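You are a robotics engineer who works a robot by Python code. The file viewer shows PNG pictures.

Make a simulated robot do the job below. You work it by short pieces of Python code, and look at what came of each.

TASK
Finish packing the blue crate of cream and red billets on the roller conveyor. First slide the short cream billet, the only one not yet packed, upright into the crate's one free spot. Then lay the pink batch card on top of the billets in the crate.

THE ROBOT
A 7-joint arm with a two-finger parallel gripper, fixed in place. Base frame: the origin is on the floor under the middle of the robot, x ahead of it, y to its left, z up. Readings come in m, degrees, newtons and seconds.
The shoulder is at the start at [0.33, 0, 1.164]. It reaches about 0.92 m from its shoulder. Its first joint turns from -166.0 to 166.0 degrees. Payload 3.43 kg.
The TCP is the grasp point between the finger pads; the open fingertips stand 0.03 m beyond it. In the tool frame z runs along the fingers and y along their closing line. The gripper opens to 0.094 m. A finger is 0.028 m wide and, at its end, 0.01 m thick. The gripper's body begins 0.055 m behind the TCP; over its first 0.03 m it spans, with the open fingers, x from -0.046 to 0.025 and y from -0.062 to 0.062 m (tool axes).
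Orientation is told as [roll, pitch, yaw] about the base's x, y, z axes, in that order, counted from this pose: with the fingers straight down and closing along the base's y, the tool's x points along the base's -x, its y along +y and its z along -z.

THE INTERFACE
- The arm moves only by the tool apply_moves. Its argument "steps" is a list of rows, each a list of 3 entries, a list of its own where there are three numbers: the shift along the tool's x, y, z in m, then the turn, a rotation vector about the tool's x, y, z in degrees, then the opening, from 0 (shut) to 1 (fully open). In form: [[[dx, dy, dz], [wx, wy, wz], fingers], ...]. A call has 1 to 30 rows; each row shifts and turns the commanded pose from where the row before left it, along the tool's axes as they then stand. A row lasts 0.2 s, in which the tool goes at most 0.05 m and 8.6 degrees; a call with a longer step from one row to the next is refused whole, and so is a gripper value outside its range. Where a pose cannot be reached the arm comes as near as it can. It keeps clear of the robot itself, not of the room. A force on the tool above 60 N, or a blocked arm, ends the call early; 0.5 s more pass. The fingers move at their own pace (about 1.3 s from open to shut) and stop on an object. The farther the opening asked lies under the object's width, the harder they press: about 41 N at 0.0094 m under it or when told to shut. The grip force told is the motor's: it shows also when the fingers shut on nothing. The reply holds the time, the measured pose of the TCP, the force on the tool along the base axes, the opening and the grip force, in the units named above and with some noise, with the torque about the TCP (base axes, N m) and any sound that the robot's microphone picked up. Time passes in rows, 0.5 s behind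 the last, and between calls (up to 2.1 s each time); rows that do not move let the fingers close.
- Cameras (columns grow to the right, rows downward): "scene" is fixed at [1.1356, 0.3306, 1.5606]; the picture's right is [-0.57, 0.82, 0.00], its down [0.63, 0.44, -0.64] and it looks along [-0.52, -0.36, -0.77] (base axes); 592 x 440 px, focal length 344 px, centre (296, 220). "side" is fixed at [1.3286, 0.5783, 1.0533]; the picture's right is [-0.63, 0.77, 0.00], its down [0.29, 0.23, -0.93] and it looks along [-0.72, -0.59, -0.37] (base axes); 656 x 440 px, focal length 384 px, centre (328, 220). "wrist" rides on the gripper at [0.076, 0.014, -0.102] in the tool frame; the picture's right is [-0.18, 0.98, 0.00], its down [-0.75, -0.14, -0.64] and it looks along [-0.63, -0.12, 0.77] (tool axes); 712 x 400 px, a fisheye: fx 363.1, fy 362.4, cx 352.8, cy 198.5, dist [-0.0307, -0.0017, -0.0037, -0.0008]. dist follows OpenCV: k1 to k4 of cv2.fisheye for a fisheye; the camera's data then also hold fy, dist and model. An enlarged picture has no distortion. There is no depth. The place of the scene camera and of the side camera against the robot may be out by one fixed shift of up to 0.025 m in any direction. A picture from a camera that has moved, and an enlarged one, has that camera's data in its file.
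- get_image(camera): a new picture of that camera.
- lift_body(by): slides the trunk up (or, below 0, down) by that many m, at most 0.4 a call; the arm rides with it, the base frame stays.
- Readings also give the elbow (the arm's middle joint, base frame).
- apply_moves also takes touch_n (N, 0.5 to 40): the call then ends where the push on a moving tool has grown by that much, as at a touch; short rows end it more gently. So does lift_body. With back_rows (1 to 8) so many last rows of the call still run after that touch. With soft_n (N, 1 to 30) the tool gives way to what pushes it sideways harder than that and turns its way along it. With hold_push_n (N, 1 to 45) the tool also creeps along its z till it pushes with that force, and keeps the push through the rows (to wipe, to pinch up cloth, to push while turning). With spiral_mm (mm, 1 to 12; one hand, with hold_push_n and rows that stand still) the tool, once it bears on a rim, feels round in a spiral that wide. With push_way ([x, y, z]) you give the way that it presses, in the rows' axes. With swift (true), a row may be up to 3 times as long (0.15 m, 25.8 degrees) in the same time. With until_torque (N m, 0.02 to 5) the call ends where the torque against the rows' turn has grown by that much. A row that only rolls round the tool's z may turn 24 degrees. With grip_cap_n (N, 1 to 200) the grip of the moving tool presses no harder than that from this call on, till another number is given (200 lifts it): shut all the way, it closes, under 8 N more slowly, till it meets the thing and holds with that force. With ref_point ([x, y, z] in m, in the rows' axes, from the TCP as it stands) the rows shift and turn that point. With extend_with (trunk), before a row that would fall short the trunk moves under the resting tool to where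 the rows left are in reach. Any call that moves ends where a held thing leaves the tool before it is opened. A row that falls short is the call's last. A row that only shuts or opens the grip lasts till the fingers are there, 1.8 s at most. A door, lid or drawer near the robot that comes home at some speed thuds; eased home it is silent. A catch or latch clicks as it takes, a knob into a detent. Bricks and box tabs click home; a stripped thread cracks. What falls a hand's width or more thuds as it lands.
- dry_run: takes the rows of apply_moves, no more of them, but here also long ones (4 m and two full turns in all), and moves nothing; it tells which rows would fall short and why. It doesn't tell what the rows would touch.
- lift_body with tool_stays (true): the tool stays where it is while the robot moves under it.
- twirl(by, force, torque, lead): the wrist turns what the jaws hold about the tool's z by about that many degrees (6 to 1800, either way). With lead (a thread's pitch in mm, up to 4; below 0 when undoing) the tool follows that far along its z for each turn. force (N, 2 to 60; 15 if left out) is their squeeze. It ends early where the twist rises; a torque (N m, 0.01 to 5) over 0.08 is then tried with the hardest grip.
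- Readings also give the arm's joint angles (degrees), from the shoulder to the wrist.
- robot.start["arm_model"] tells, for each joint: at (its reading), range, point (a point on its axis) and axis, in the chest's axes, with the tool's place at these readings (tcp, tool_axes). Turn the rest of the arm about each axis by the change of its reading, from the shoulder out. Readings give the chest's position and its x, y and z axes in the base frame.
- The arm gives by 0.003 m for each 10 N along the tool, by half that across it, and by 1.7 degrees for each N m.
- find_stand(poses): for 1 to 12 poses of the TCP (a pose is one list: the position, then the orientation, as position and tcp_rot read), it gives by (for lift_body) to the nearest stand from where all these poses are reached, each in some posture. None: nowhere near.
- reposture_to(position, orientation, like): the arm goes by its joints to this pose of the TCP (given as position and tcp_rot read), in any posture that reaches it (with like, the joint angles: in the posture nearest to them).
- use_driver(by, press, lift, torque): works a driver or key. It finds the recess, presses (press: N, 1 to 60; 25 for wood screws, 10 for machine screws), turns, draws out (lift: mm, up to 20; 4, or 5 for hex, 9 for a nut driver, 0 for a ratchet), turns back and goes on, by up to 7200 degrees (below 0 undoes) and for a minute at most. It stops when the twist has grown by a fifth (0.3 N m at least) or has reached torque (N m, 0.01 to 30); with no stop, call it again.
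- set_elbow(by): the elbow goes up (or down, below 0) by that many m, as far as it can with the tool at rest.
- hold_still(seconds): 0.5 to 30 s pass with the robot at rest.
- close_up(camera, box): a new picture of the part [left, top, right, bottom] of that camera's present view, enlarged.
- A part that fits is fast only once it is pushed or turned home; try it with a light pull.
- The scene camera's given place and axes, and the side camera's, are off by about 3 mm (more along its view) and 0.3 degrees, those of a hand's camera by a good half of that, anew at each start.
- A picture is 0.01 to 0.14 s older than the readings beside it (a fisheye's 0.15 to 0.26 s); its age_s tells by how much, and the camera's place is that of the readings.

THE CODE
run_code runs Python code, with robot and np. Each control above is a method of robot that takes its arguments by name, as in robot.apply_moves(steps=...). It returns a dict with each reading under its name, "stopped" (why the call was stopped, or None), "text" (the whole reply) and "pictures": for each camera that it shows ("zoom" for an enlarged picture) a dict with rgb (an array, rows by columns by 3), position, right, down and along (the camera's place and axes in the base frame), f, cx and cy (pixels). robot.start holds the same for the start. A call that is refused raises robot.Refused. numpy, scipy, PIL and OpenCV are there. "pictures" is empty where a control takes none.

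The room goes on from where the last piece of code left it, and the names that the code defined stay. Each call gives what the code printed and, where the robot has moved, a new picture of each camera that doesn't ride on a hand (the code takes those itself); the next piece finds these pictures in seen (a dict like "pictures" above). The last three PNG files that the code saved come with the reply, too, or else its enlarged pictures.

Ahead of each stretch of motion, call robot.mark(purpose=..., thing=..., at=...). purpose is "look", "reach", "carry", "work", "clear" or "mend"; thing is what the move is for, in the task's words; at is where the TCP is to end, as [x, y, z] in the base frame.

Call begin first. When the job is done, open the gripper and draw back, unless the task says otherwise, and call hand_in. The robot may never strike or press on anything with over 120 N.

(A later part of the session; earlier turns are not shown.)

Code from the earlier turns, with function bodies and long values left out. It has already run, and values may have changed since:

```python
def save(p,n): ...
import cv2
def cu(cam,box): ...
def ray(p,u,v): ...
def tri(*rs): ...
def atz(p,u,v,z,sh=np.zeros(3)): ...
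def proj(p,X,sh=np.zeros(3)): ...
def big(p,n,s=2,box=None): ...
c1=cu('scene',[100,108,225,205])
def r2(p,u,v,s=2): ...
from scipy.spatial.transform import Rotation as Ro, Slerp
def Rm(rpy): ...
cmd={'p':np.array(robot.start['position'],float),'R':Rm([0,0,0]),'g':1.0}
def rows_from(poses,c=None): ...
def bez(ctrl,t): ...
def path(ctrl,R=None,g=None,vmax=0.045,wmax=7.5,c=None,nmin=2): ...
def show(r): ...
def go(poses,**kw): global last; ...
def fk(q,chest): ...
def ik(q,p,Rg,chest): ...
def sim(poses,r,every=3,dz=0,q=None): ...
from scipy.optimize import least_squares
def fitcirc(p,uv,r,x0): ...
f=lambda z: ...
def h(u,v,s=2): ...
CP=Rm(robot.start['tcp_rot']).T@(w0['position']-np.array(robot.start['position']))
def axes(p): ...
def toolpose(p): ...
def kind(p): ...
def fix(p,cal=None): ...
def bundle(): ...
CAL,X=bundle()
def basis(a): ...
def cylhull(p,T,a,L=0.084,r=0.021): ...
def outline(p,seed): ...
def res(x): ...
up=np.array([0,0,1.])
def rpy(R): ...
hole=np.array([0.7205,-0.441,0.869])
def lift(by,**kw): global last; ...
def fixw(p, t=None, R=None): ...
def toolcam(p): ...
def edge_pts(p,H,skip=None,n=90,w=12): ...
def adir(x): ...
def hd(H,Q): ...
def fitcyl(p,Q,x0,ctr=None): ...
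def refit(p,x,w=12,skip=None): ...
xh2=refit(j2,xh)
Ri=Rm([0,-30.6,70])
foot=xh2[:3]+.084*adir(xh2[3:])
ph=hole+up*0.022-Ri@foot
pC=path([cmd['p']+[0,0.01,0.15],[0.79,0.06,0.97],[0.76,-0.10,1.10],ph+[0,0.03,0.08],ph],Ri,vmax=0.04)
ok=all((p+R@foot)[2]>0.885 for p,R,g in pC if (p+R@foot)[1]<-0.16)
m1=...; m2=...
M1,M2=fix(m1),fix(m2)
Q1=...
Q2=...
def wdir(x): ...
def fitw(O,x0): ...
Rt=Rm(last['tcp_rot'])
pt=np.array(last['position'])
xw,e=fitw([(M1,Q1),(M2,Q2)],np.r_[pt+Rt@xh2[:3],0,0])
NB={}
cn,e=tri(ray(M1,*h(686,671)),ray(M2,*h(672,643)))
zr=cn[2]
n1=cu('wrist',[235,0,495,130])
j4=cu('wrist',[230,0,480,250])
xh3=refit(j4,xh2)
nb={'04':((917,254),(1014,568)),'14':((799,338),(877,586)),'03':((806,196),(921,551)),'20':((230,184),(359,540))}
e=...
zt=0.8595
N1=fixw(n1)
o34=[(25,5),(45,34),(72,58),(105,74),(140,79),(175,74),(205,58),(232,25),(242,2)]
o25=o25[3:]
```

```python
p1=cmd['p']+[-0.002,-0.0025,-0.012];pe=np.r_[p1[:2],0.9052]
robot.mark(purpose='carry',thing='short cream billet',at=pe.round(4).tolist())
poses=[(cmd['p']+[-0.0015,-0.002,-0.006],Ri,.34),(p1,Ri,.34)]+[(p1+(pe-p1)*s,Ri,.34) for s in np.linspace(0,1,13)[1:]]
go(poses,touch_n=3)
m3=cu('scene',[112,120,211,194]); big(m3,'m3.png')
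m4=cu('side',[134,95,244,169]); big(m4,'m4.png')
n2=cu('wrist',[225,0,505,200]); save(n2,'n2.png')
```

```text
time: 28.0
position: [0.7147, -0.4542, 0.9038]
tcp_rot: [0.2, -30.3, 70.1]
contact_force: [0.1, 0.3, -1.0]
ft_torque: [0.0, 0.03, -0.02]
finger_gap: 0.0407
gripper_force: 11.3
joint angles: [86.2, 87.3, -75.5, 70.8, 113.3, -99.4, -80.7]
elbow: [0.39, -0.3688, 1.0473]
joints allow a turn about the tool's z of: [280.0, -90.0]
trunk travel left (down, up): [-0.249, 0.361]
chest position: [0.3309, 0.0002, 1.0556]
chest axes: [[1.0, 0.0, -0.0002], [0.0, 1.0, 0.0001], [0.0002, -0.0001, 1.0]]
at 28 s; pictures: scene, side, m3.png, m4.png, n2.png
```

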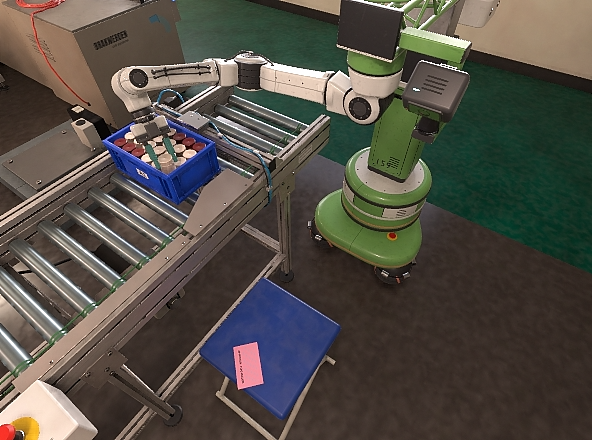

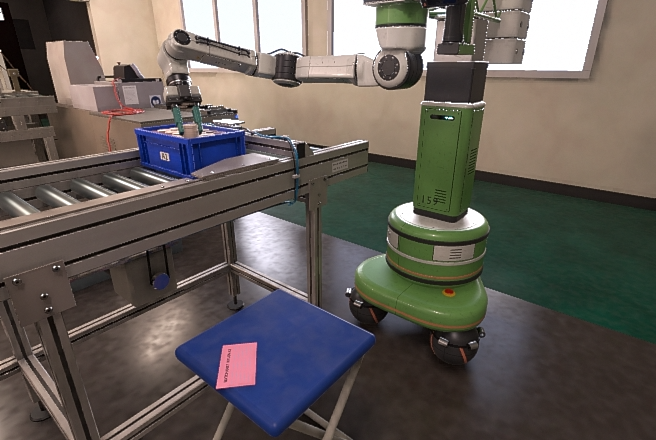

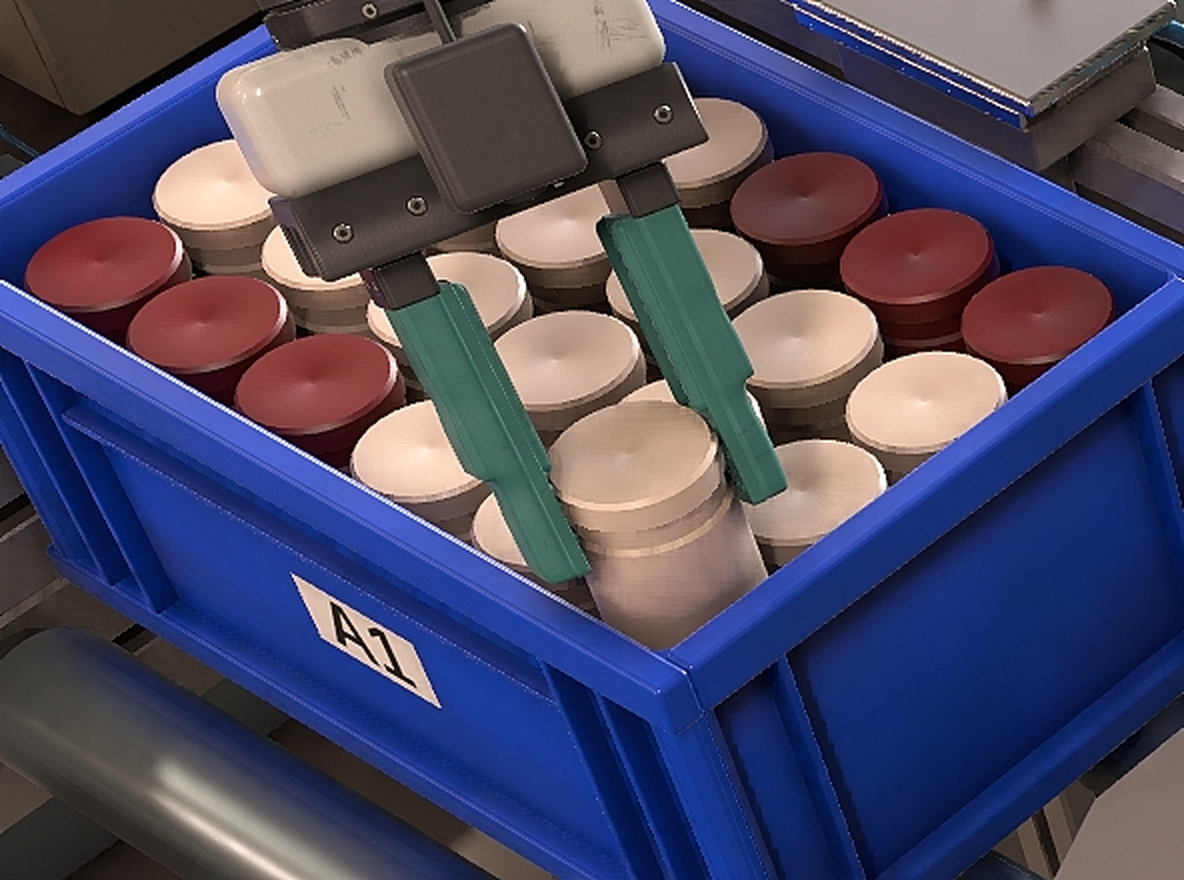

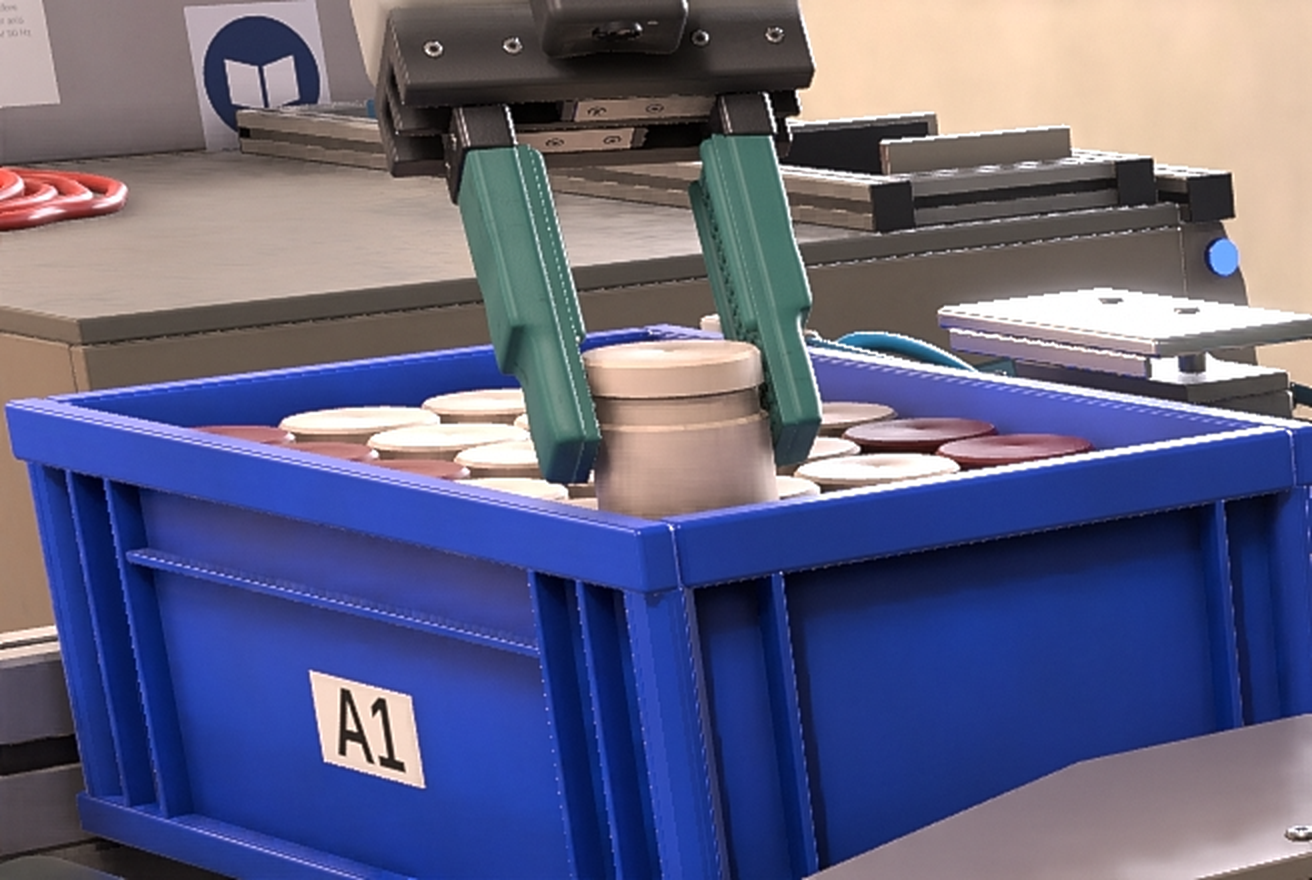

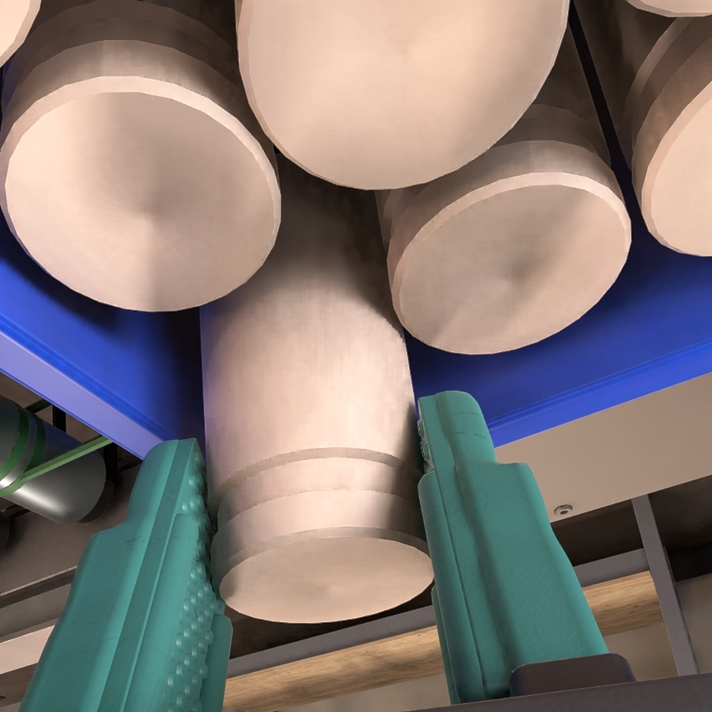

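```python
robot.mark(purpose='clear',thing='short cream billet',at=cmd['p'].round(4).tolist())
go([(cmd['p'],Ri,0.52)])
m3=cu('scene',[112,120,211,194]); big(m3,'m3.png')
n2=cu('wrist',[225,0,505,200]); save(n2,'n2.png')
```

```text
time: 28.8
position: [0.7147, -0.4545, 0.9034]
tcp_rot: [-0.1, -30.8, 70.2]
contact_force: [0.4, 0.3, 1.0]
mean force: [-0.03, 0.19, -0.5]
ft_torque: [0.0, 0.02, 0.02]
finger_gap: 0.0489
gripper_force: 0.1
joint angles: [86.3, 87.1, -75.3, 70.7, 113.4, -99.3, -80.9]
elbow: [0.3878, -0.3679, 1.0449]
joints allow a turn about the tool's z of: [280.0, -90.0]
trunk travel left (down, up): [-0.249, 0.361]
chest position: [0.3309, 0.0002, 1.0556]
chest axes: [[1.0, 0.0, -0.0002], [0.0, 1.0, 0.0001], [0.0002, -0.0001, 1.0]]
at 29 s; pictures: scene, side, m3.png, n2.png
```

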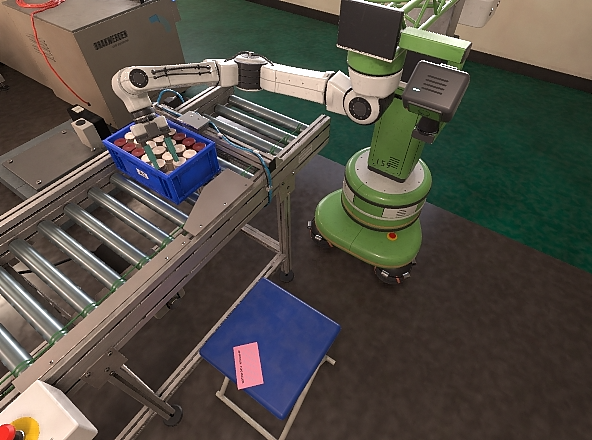

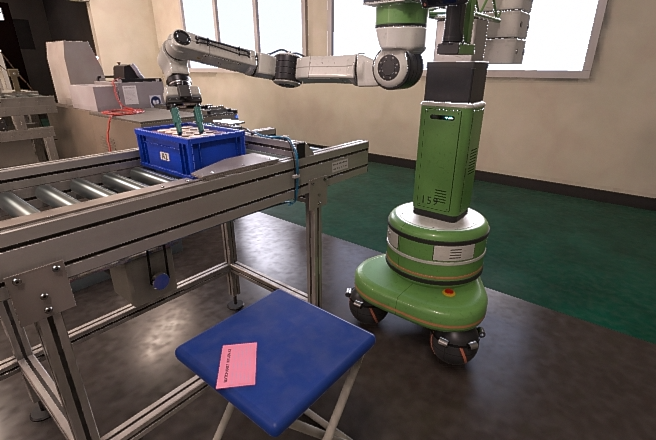

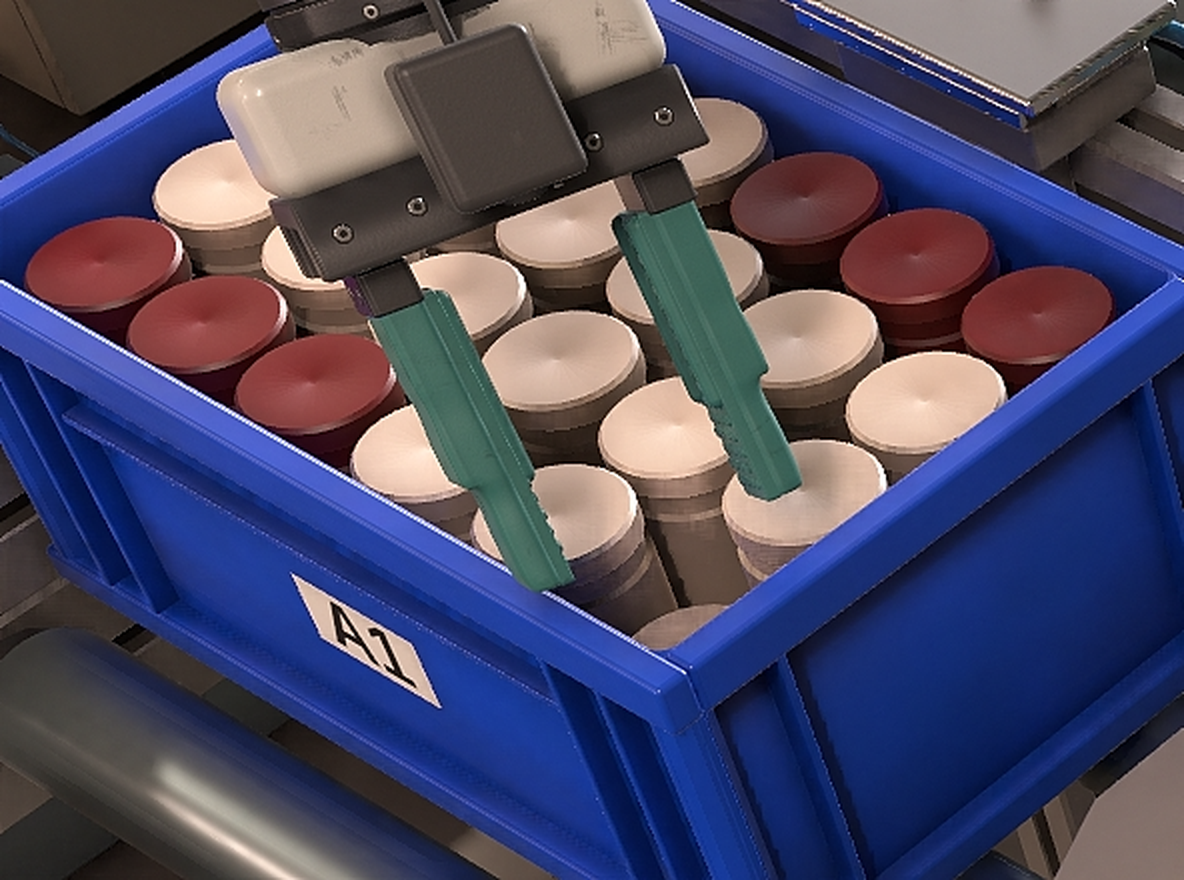

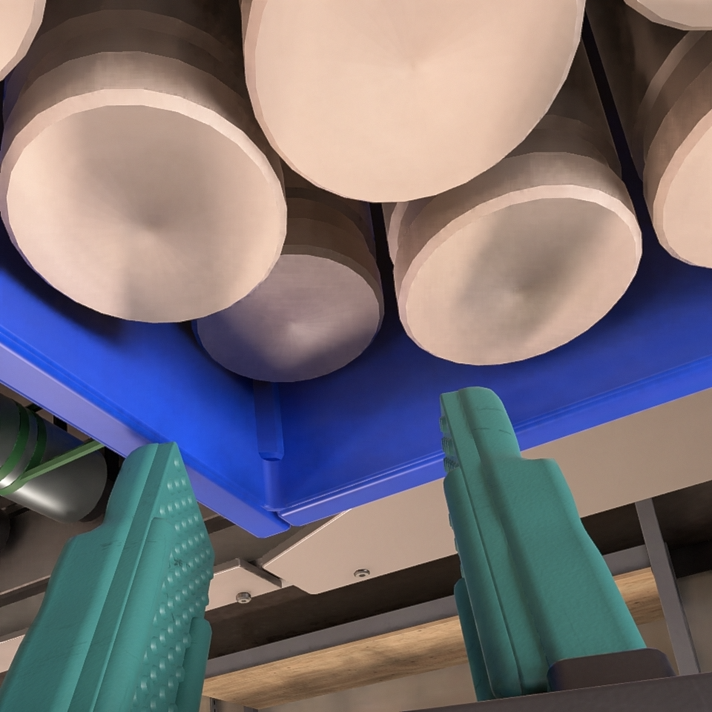

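```python
N2=fixw(n2)
print('short billet top',fitcirc(N2,[(193,323),(205,352),(235,373),(288,382),(330,375),(365,353),(383,320),(378,285),(345,254),(300,246)],.021,[.72,-.44,.84]))
CC=np.mean([X[k] for k in 'ABCD'],0);v=(X['B']-X['C'])+(X['A']-X['D']);cy=np.degrees(np.arctan2(v[1],v[0]));print(CC,cy)
Rc=Rm([0,0,cy]);dz2=0.12
pE=path([cmd['p']+[0,0,0.10],[0.80,-0.15,1.02],[0.93,0.02,0.90],np.r_[CC[:2],0.525+dz2]],Rc,0.95)
print(len(pE));q=sim(pE,last,every=2)
for p,R,g in pE[::2]: print(p+R@[0,0,.03],p+R@CP)
print(robot.dry_run(steps=rows_from(pE))['text'])
sim([(np.r_[CC[:2],0.495],Rc,1)],last,dz=-dz2,q=q)
```

```text
short billet top (array([ 0.7223, -0.4409,  0.8374]), np.float64(0.0004198214906643953))
[0.9537 0.0132 0.4665] 47.54591739655146
19
[ 0.7157 -0.4512  0.9194] [  86.   88.  -75.   72.  114. -100.  -79.] elbow [ 0.3898 -0.368   1.0549] 0.0
[ 0.7327 -0.3979  0.962 ] [ 88.  92. -74.  84. 116. -97. -66.] elbow [ 0.3817 -0.3685  1.0797] 0.0
[ 0.762  -0.3172  0.9749] [ 86.  95. -75.  97. 116. -90. -50.] elbow [ 0.3941 -0.365   1.0972] 0.0
[ 0.7951 -0.2371  0.9676] [ 80.  97. -78. 105. 113. -85. -35.] elbow [ 0.4306 -0.3549  1.1104] 0.0
[ 0.8305 -0.1614  0.9438] [ 71.  99. -82. 108. 108. -80. -22.] elbow [ 0.4845 -0.3342  1.1162] 0.0
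[ 0.8668 -0.0936  0.9033] [ 60.  98. -89. 106. 102. -77. -11.] elbow [ 0.5452 -0.3003  1.1085] 0.0
[ 0.9013 -0.039   0.8453] [ 49.  95. -96. 101.  96. -75.  -4.] elbow [ 0.6001 -0.2561  1.0843] 0.0
[ 0.9297 -0.0031  0.7716] [  40.   90. -102.   91.   90.  -73.   -0.] elbow [ 0.64   -0.2079  1.0456] 0.0
[0.9484 0.0123 0.6882] [  31.   83. -107.   78.   87.  -70.   -0.] elbow [ 0.6625 -0.1599  0.9984] 0.0
[0.9537 0.0132 0.645 ] [  27.   79. -109.   71.   85.  -69.   -2.] elbow [ 0.6681 -0.1352  0.9729] 0.0
[ 0.7209 -0.4371  0.8934] [ 0.6601 -0.5564  0.9694]
[ 0.7377 -0.3852  0.9353] [ 0.6747 -0.4985  1.0182]
[ 0.7666 -0.3062  0.9474] [ 0.7015 -0.412   1.0384]
[ 0.7992 -0.2278  0.9394] [ 0.7327 -0.3255  1.038 ]
[ 0.8341 -0.1538  0.915 ] [ 0.7667 -0.243   1.0209]
[ 0.8698 -0.0877  0.8741] [ 0.8022 -0.168   0.9867]
[ 0.9035 -0.0349  0.8156] [ 0.8362 -0.1058  0.9346]
[ 0.9311 -0.0006  0.7417] [ 0.8648 -0.0619  0.8664]
[0.9489 0.0132 0.6582] [ 0.8843 -0.0383  0.7881]
[0.9537 0.0132 0.615 ] [ 0.8902 -0.0333  0.7473]
every row is in reach
[0.9537 0.0132 0.495 ] [  26.   76. -110.   67.   85.  -66.   -3.] elbow [ 0.6675 -0.1236  0.8346] 0.0
at 29 s; pictures: scene, side
```

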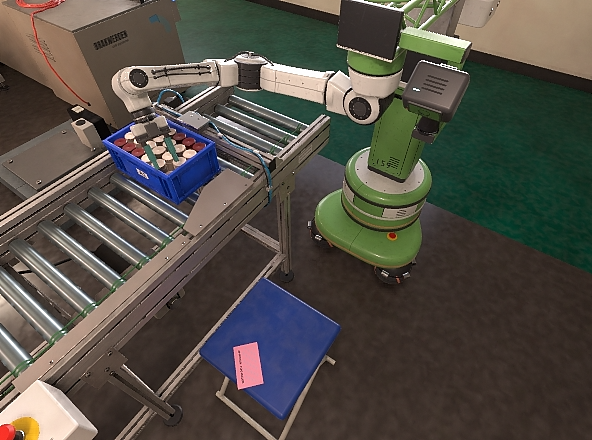

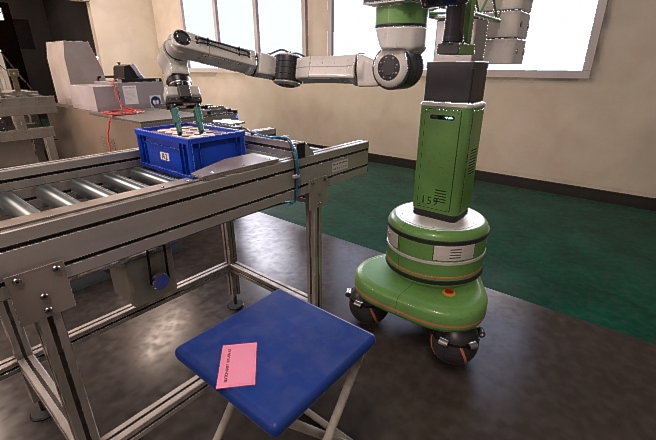

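```python
u1=cu('scene',[170,105,340,260]);u2=cu('side',[180,120,380,250])
for p,n in((u1,'u1.png'),(u2,'u2.png')):
    im=p['rgb'].copy()
    for y,c in((-0.22,(255,0,0)),(-0.17,(0,255,0))):
        for u,v in proj(fix(p),[[x,y,0.795] for x in np.arange(.2,.95,.05)]): cv2.circle(im,(int(u),int(v)),2,c,-1)
    big({'rgb':im},n)
for dz2 in (0.06,0.08):
    pE=path([cmd['p']+[0,0,0.10],[0.80,-0.15,1.02],[0.93,0.02,0.90],np.r_[CC[:2],0.525+dz2]],Rc,0.95)
    q=sim(pE,last,every=40);sim([(np.r_[CC[:2],0.495],Rc,1)],last,dz=-dz2,q=q)
    print(robot.dry_run(steps=rows_from(pE+[(pE[-1][0]-[0,0,.035],Rc,.95)]))['text'])
```

```text
[ 0.7157 -0.4511  0.9195] [  86.   88.  -75.   72.  114. -100.  -79.] elbow [ 0.3899 -0.368   1.0549] 0.0
[0.9537 0.0132 0.585 ] [  24.   73. -110.   61.   84.  -65.   -5.] elbow [ 0.666  -0.1091  0.9348] 0.0
[0.9537 0.0132 0.495 ] [  21.   70. -110.   55.   84.  -62.   -9.] elbow [ 0.6643 -0.09    0.8559] 0.0
every row is in reach
[ 0.7157 -0.4512  0.9192] [  86.   88.  -75.   72.  114. -100.  -79.] elbow [ 0.3899 -0.368   1.0547] 0.0
[0.9537 0.0132 0.605 ] [  25.   75. -110.   65.   84.  -66.   -4.] elbow [ 0.6669 -0.1192  0.9476] 0.0
[0.9537 0.0132 0.495 ] [  23.   72. -110.   59.   84.  -64.   -6.] elbow [ 0.6657 -0.1033  0.849 ] 0.0
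every row is in reach
at 29 s; pictures: scene, side, u1.png, u2.png
```

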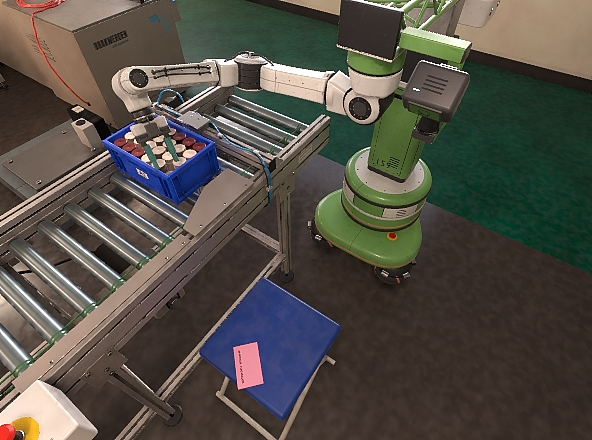

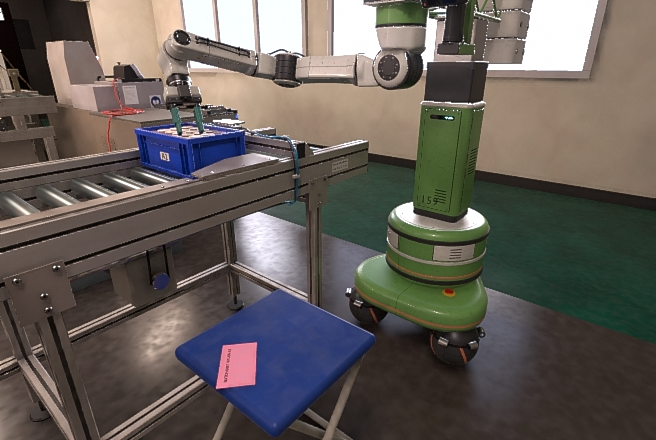

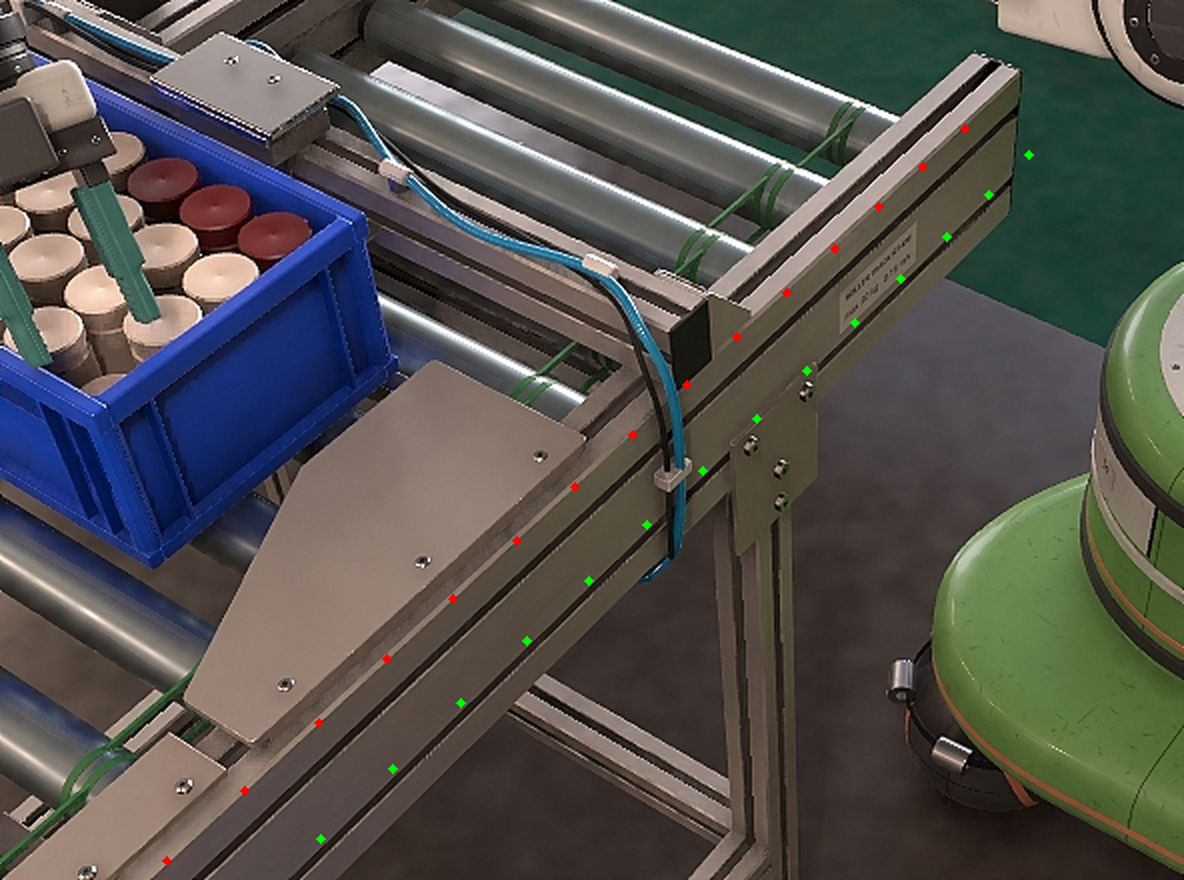

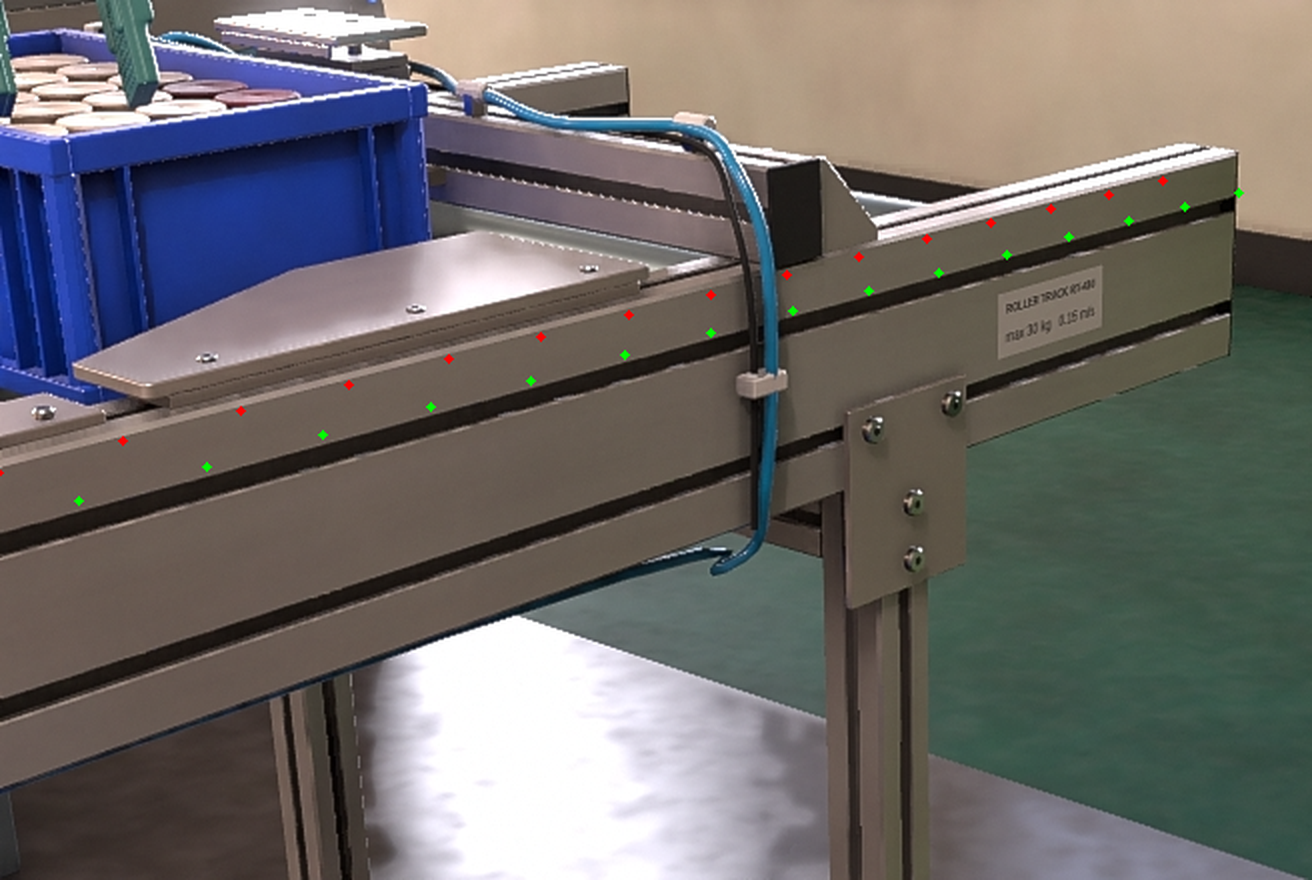

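```python
dz2=0.07
pE=path([cmd['p']+[0,0,0.12],[0.80,-0.15,1.02],[0.93,0.02,0.90],np.r_[CC[:2],0.52+dz2]],Rc,0.97)
robot.mark(purpose='reach',thing='pink batch card',at=[0.9537,0.0132,0.496])
go(pE)
if not last['stopped'] and last['elbow'][1]>-0.135:
    lift(-dz2)
v1=cu('wrist',[190,20,510,260]); save(v1,'v1.png')
v2=cu('side',[183,325,293,399]); big(v2,'v2.png')
v3=cu('scene',[195,325,294,399]); save(v3,'v3.png')
```

```text
time: 33.4
position: [0.9513, 0.0125, 0.5892]
tcp_rot: [0.0, -0.2, 47.7]
contact_force: [-0.6, -0.4, 0.8]
ft_torque: [0.0, 0.01, -0.01]
finger_gap: 0.0892
gripper_force: 0.1
joint angles: [24.3, 74.1, -111.2, 63.1, 84.4, -64.1, -4.6]
elbow: [0.665, -0.1147, 0.9401]
joints allow a turn about the tool's z of: [180.0, -160.0]
trunk travel left (down, up): [-0.249, 0.361]
chest position: [0.331, 0.0003, 1.0549]
chest axes: [[1.0, 0.0, -0.0003], [0.0, 1.0, 0.0], [0.0003, 0.0, 1.0]]
time: 34.8
position: [0.951, 0.0134, 0.5188]
tcp_rot: [0.0, -0.2, 47.7]
contact_force: [0.4, 0.6, 0.4]
ft_torque: [-0.01, 0.02, -0.01]
finger_gap: 0.0892
gripper_force: 0.1
joint angles: [24.3, 74.3, -111.5, 63.2, 84.7, -64.0, -4.6]
elbow: [0.6708, -0.1132, 0.8724]
trunk travel left (down, up): [-0.179, 0.431]
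chest position: [0.3297, -0.0004, 0.9849]
chest axes: [[1.0, 0.0, -0.0003], [0.0, 1.0, 0.0], [0.0003, 0.0, 1.0]]
at 35 s; pictures: scene, side, v1.png, v2.png, v3.png
```

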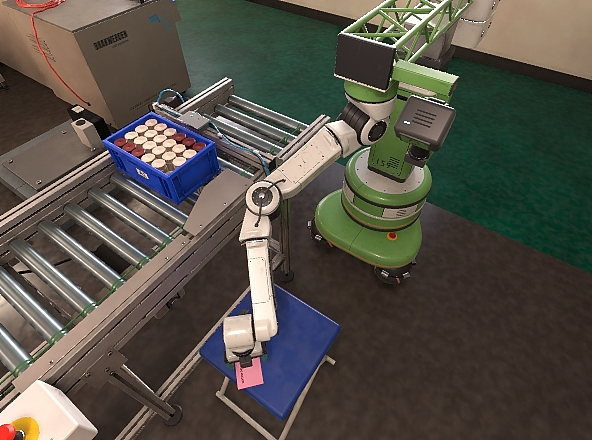

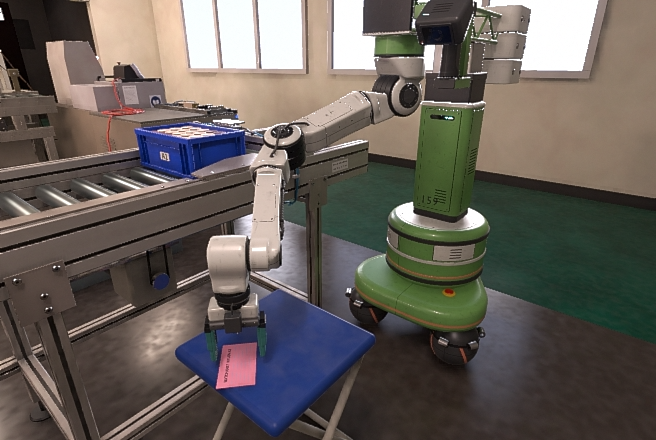

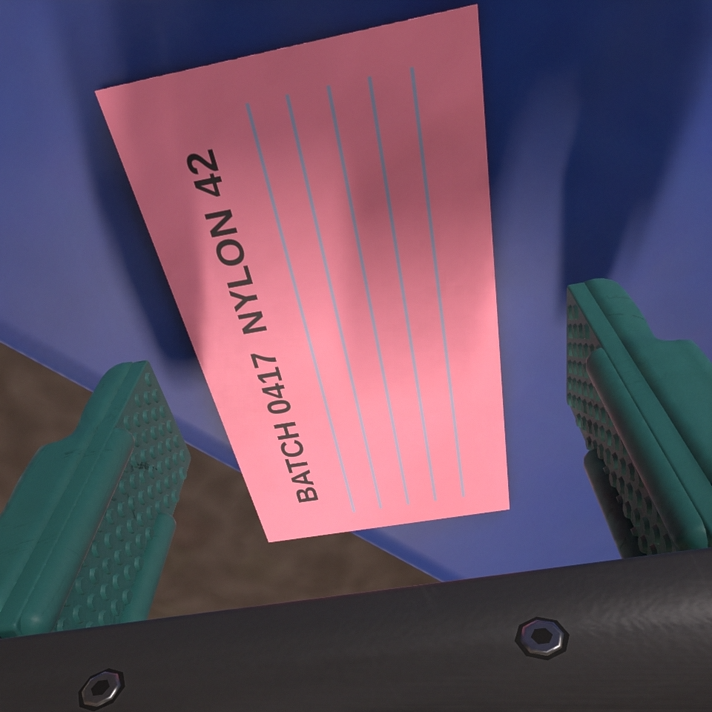

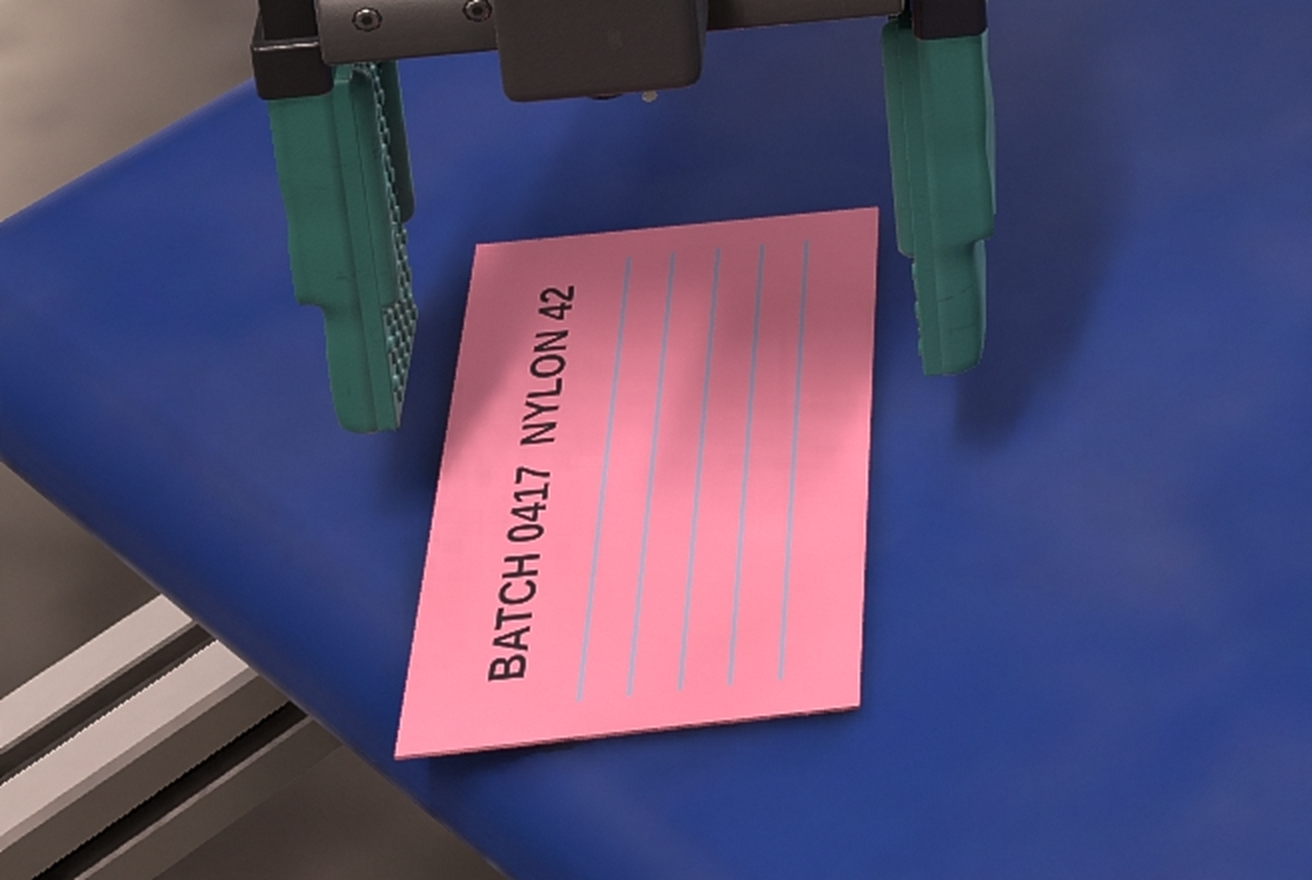

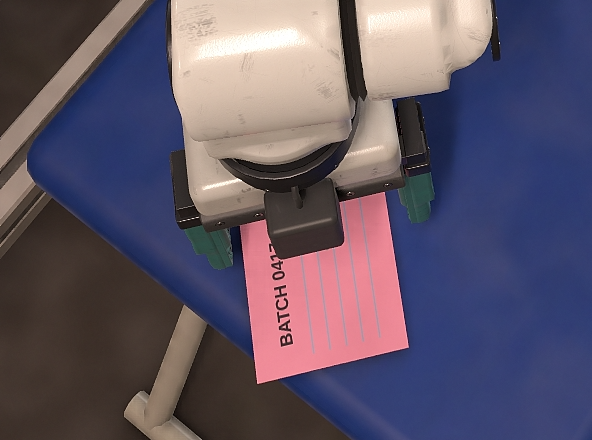

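```python
CM=np.array([[-.063,-.038,0],[-.063,.038,0],[.063,.038,0],[.063,-.038,0]])
def cardfit(p,uv,z0=0.05):
    tc=toolcam(p)
    s=least_squares(lambda x:(proj(tc,CM@Ro.from_rotvec(x[3:]).as_matrix().T+x[:3])-np.array(uv)).ravel(),[0,0,z0,0,0,0],x_scale=.001)
    print('card in tool',s.x[:3],np.degrees(s.x[3:]),s.fun.round(1));return s.x
xc=cardfit(v1,[(269,542),(509.5,508.5),(477,4),(95,91)])
Rt=Rm(last['tcp_rot']);pt=np.array(last['position']);print(pt+Rt@xc[:3],cmd['p'])
print(proj(fix(v2),[pt+Rt@np.array([-.014,s*(.0446+.0011),.0303]) for s in(-1,1)])*2)
v4=cu('side',[212,378,232,392]);save(v4,'v4.png');print(v4['f'])
v5=cu('wrist',[245,60,305,120]);save(v5,'v5.png');print(v5['f'])
```

```text
card in tool [-0.0003 -0.0043  0.0508] [-0.0876 -0.3696  0.0804] [-1.  -0.2  0.8 -0.2 -0.   0.   0.1  0.2]
[0.9545 0.0109 0.468 ] [0.9537 0.0132 0.52  ]
[[383.8434 436.578 ]
 [915.8456 383.9599]]
6135.7
2656.1
at 35 s; pictures: v4.png, v5.png
```

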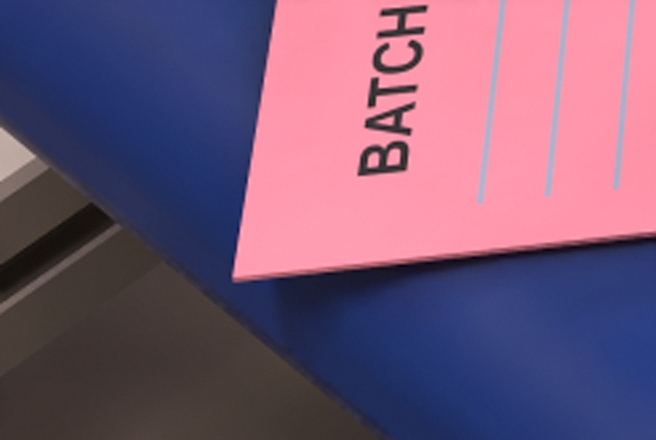

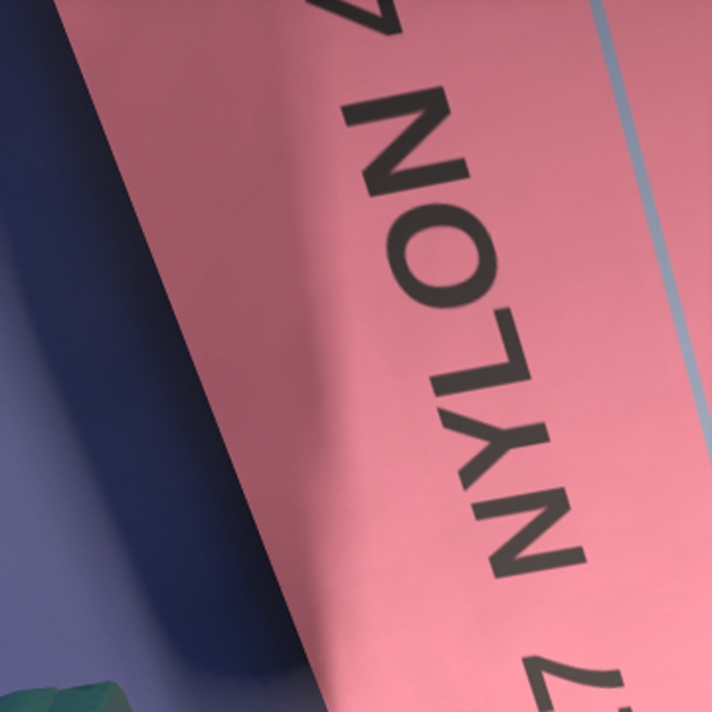

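```python
robot.mark(purpose='reach',thing='pink batch card',at=[0.9555,0.0105,0.496])
p1=cmd['p']+Rc@[0,-0.0042,0.010]
poses=[(cmd['p']+Rc@[0,-0.0025,0.005],Rc,.97),(p1,Rc,.97),(p1-up*.005,Rc,.97),(p1-up*.008,Rc,.97)]+[(p1-up*(.008+.001*i),Rc,.97) for i in range(1,10)]
pcmd=p1.copy()
go(poses,touch_n=2)
v1=cu('wrist',[190,20,510,260]); save(v1,'v1.png')
v2=cu('side',[200,338,274,392]); big(v2,'v2.png')
```

```text
time: 37.9
position: [0.9554, 0.0105, 0.4951]
tcp_rot: [0.0, -0.1, 47.7]
contact_force: [-0.9, -0.2, 1.3]
ft_torque: [-0.01, -0.03, 0.01]
finger_gap: 0.0892
gripper_force: 0.0
joint angles: [22.0, 71.3, -110.8, 56.9, 84.6, -62.8, -8.0]
elbow: [0.6642, -0.0966, 0.8523]
joints allow a turn about the tool's z of: [180.0, -160.0]
trunk travel left (down, up): [-0.179, 0.431]
chest position: [0.3296, -0.0004, 0.9849]
chest axes: [[1.0, 0.0, -0.0002], [0.0, 1.0, 0.0], [0.0002, 0.0, 1.0]]
stopped in row 13: the force on the tool changed by as much as was asked; the commanded pose now lies on the row's line, as far along as the tool got
at 38 s; pictures: scene, side, v1.png, v2.png
```

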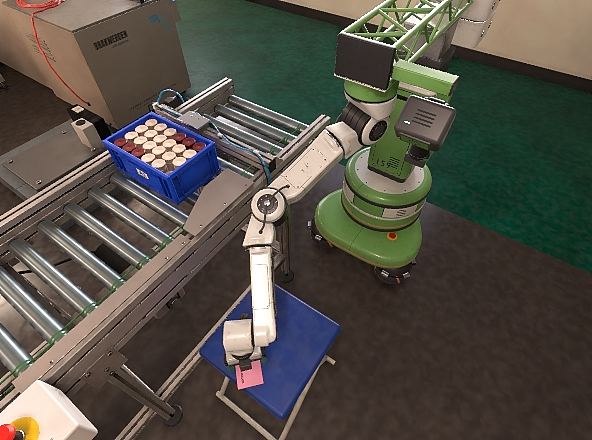

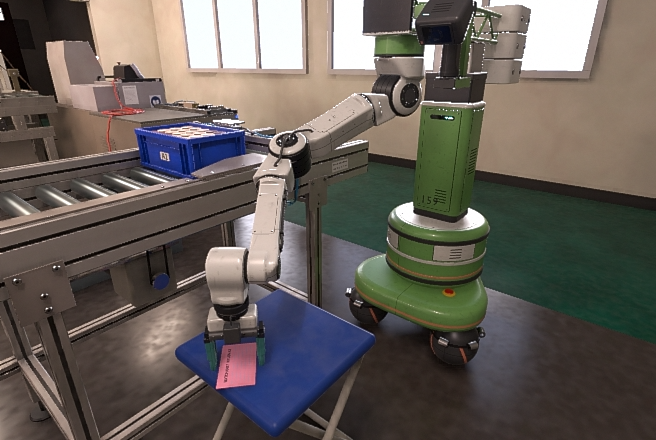

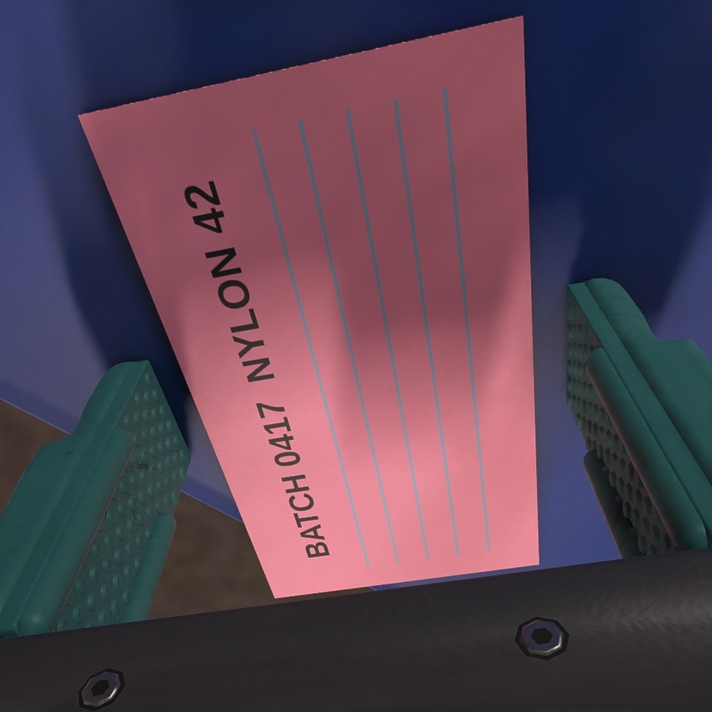

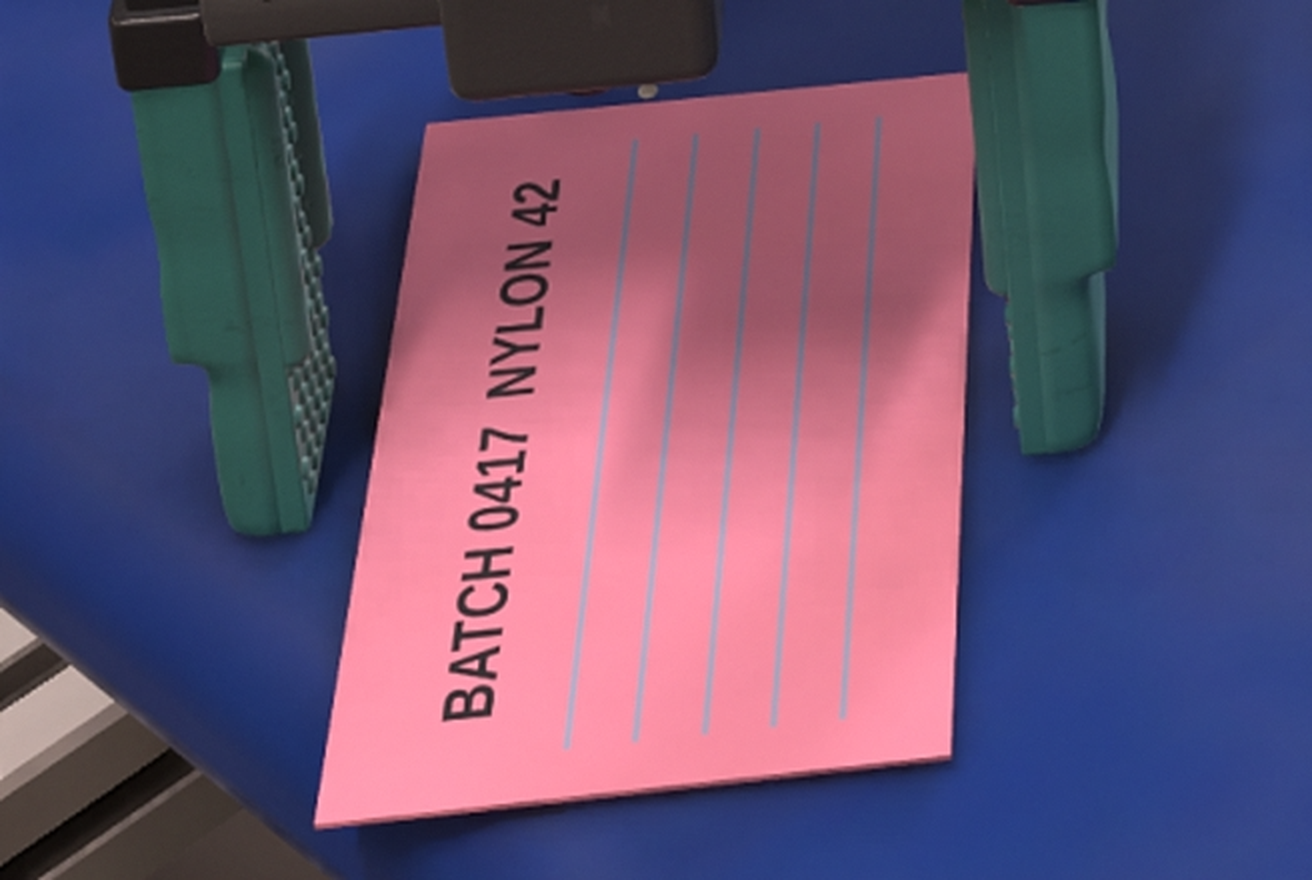

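```python
xc=cardfit(v1,[(275,598),(539.5,564),(523,16),(78,115)])
cmd['R']=Rc
robot.mark(purpose='reach',thing='pink batch card',at=cmd['p'].round(4).tolist())
p2=cmd['p']-up*0.0003
go([(p2,Rc,.97),(p2,Rc,0.72),(p2,Rc,0.72),(p2,Rc,0.72)],grip_cap_n=4)
v1=cu('wrist',[190,20,510,260]); save(v1,'v1.png')
v2=cu('side',[200,338,274,392]); big(v2,'v2.png')
```

```text
card in tool [-0.0011 -0.0001  0.0273] [-0.1221 -0.3249  0.0851] [-1.  -0.2  0.5 -0.1  0.  -0.3  0.2  0.5]
time: 40.0
position: [0.9554, 0.011, 0.4952]
tcp_rot: [0.1, 0.0, 47.5]
contact_force: [-1.2, -0.7, 2.3]
mean force: [-0.45, -0.24, 1.65]
ft_torque: [0.01, 0.01, 0.0]
finger_gap: 0.0754
gripper_force: 4.5
joint angles: [21.8, 71.3, -110.7, 56.7, 84.7, -62.9, -8.0]
elbow: [0.6642, -0.0966, 0.8523]
joints allow a turn about the tool's z of: [180.0, -160.0]
trunk travel left (down, up): [-0.179, 0.431]
chest position: [0.3296, -0.0004, 0.985]
chest axes: [[1.0, 0.0, -0.0002], [0.0, 1.0, 0.0], [0.0002, 0.0, 1.0]]
at 40 s; pictures: scene, side, v1.png, v2.png
```

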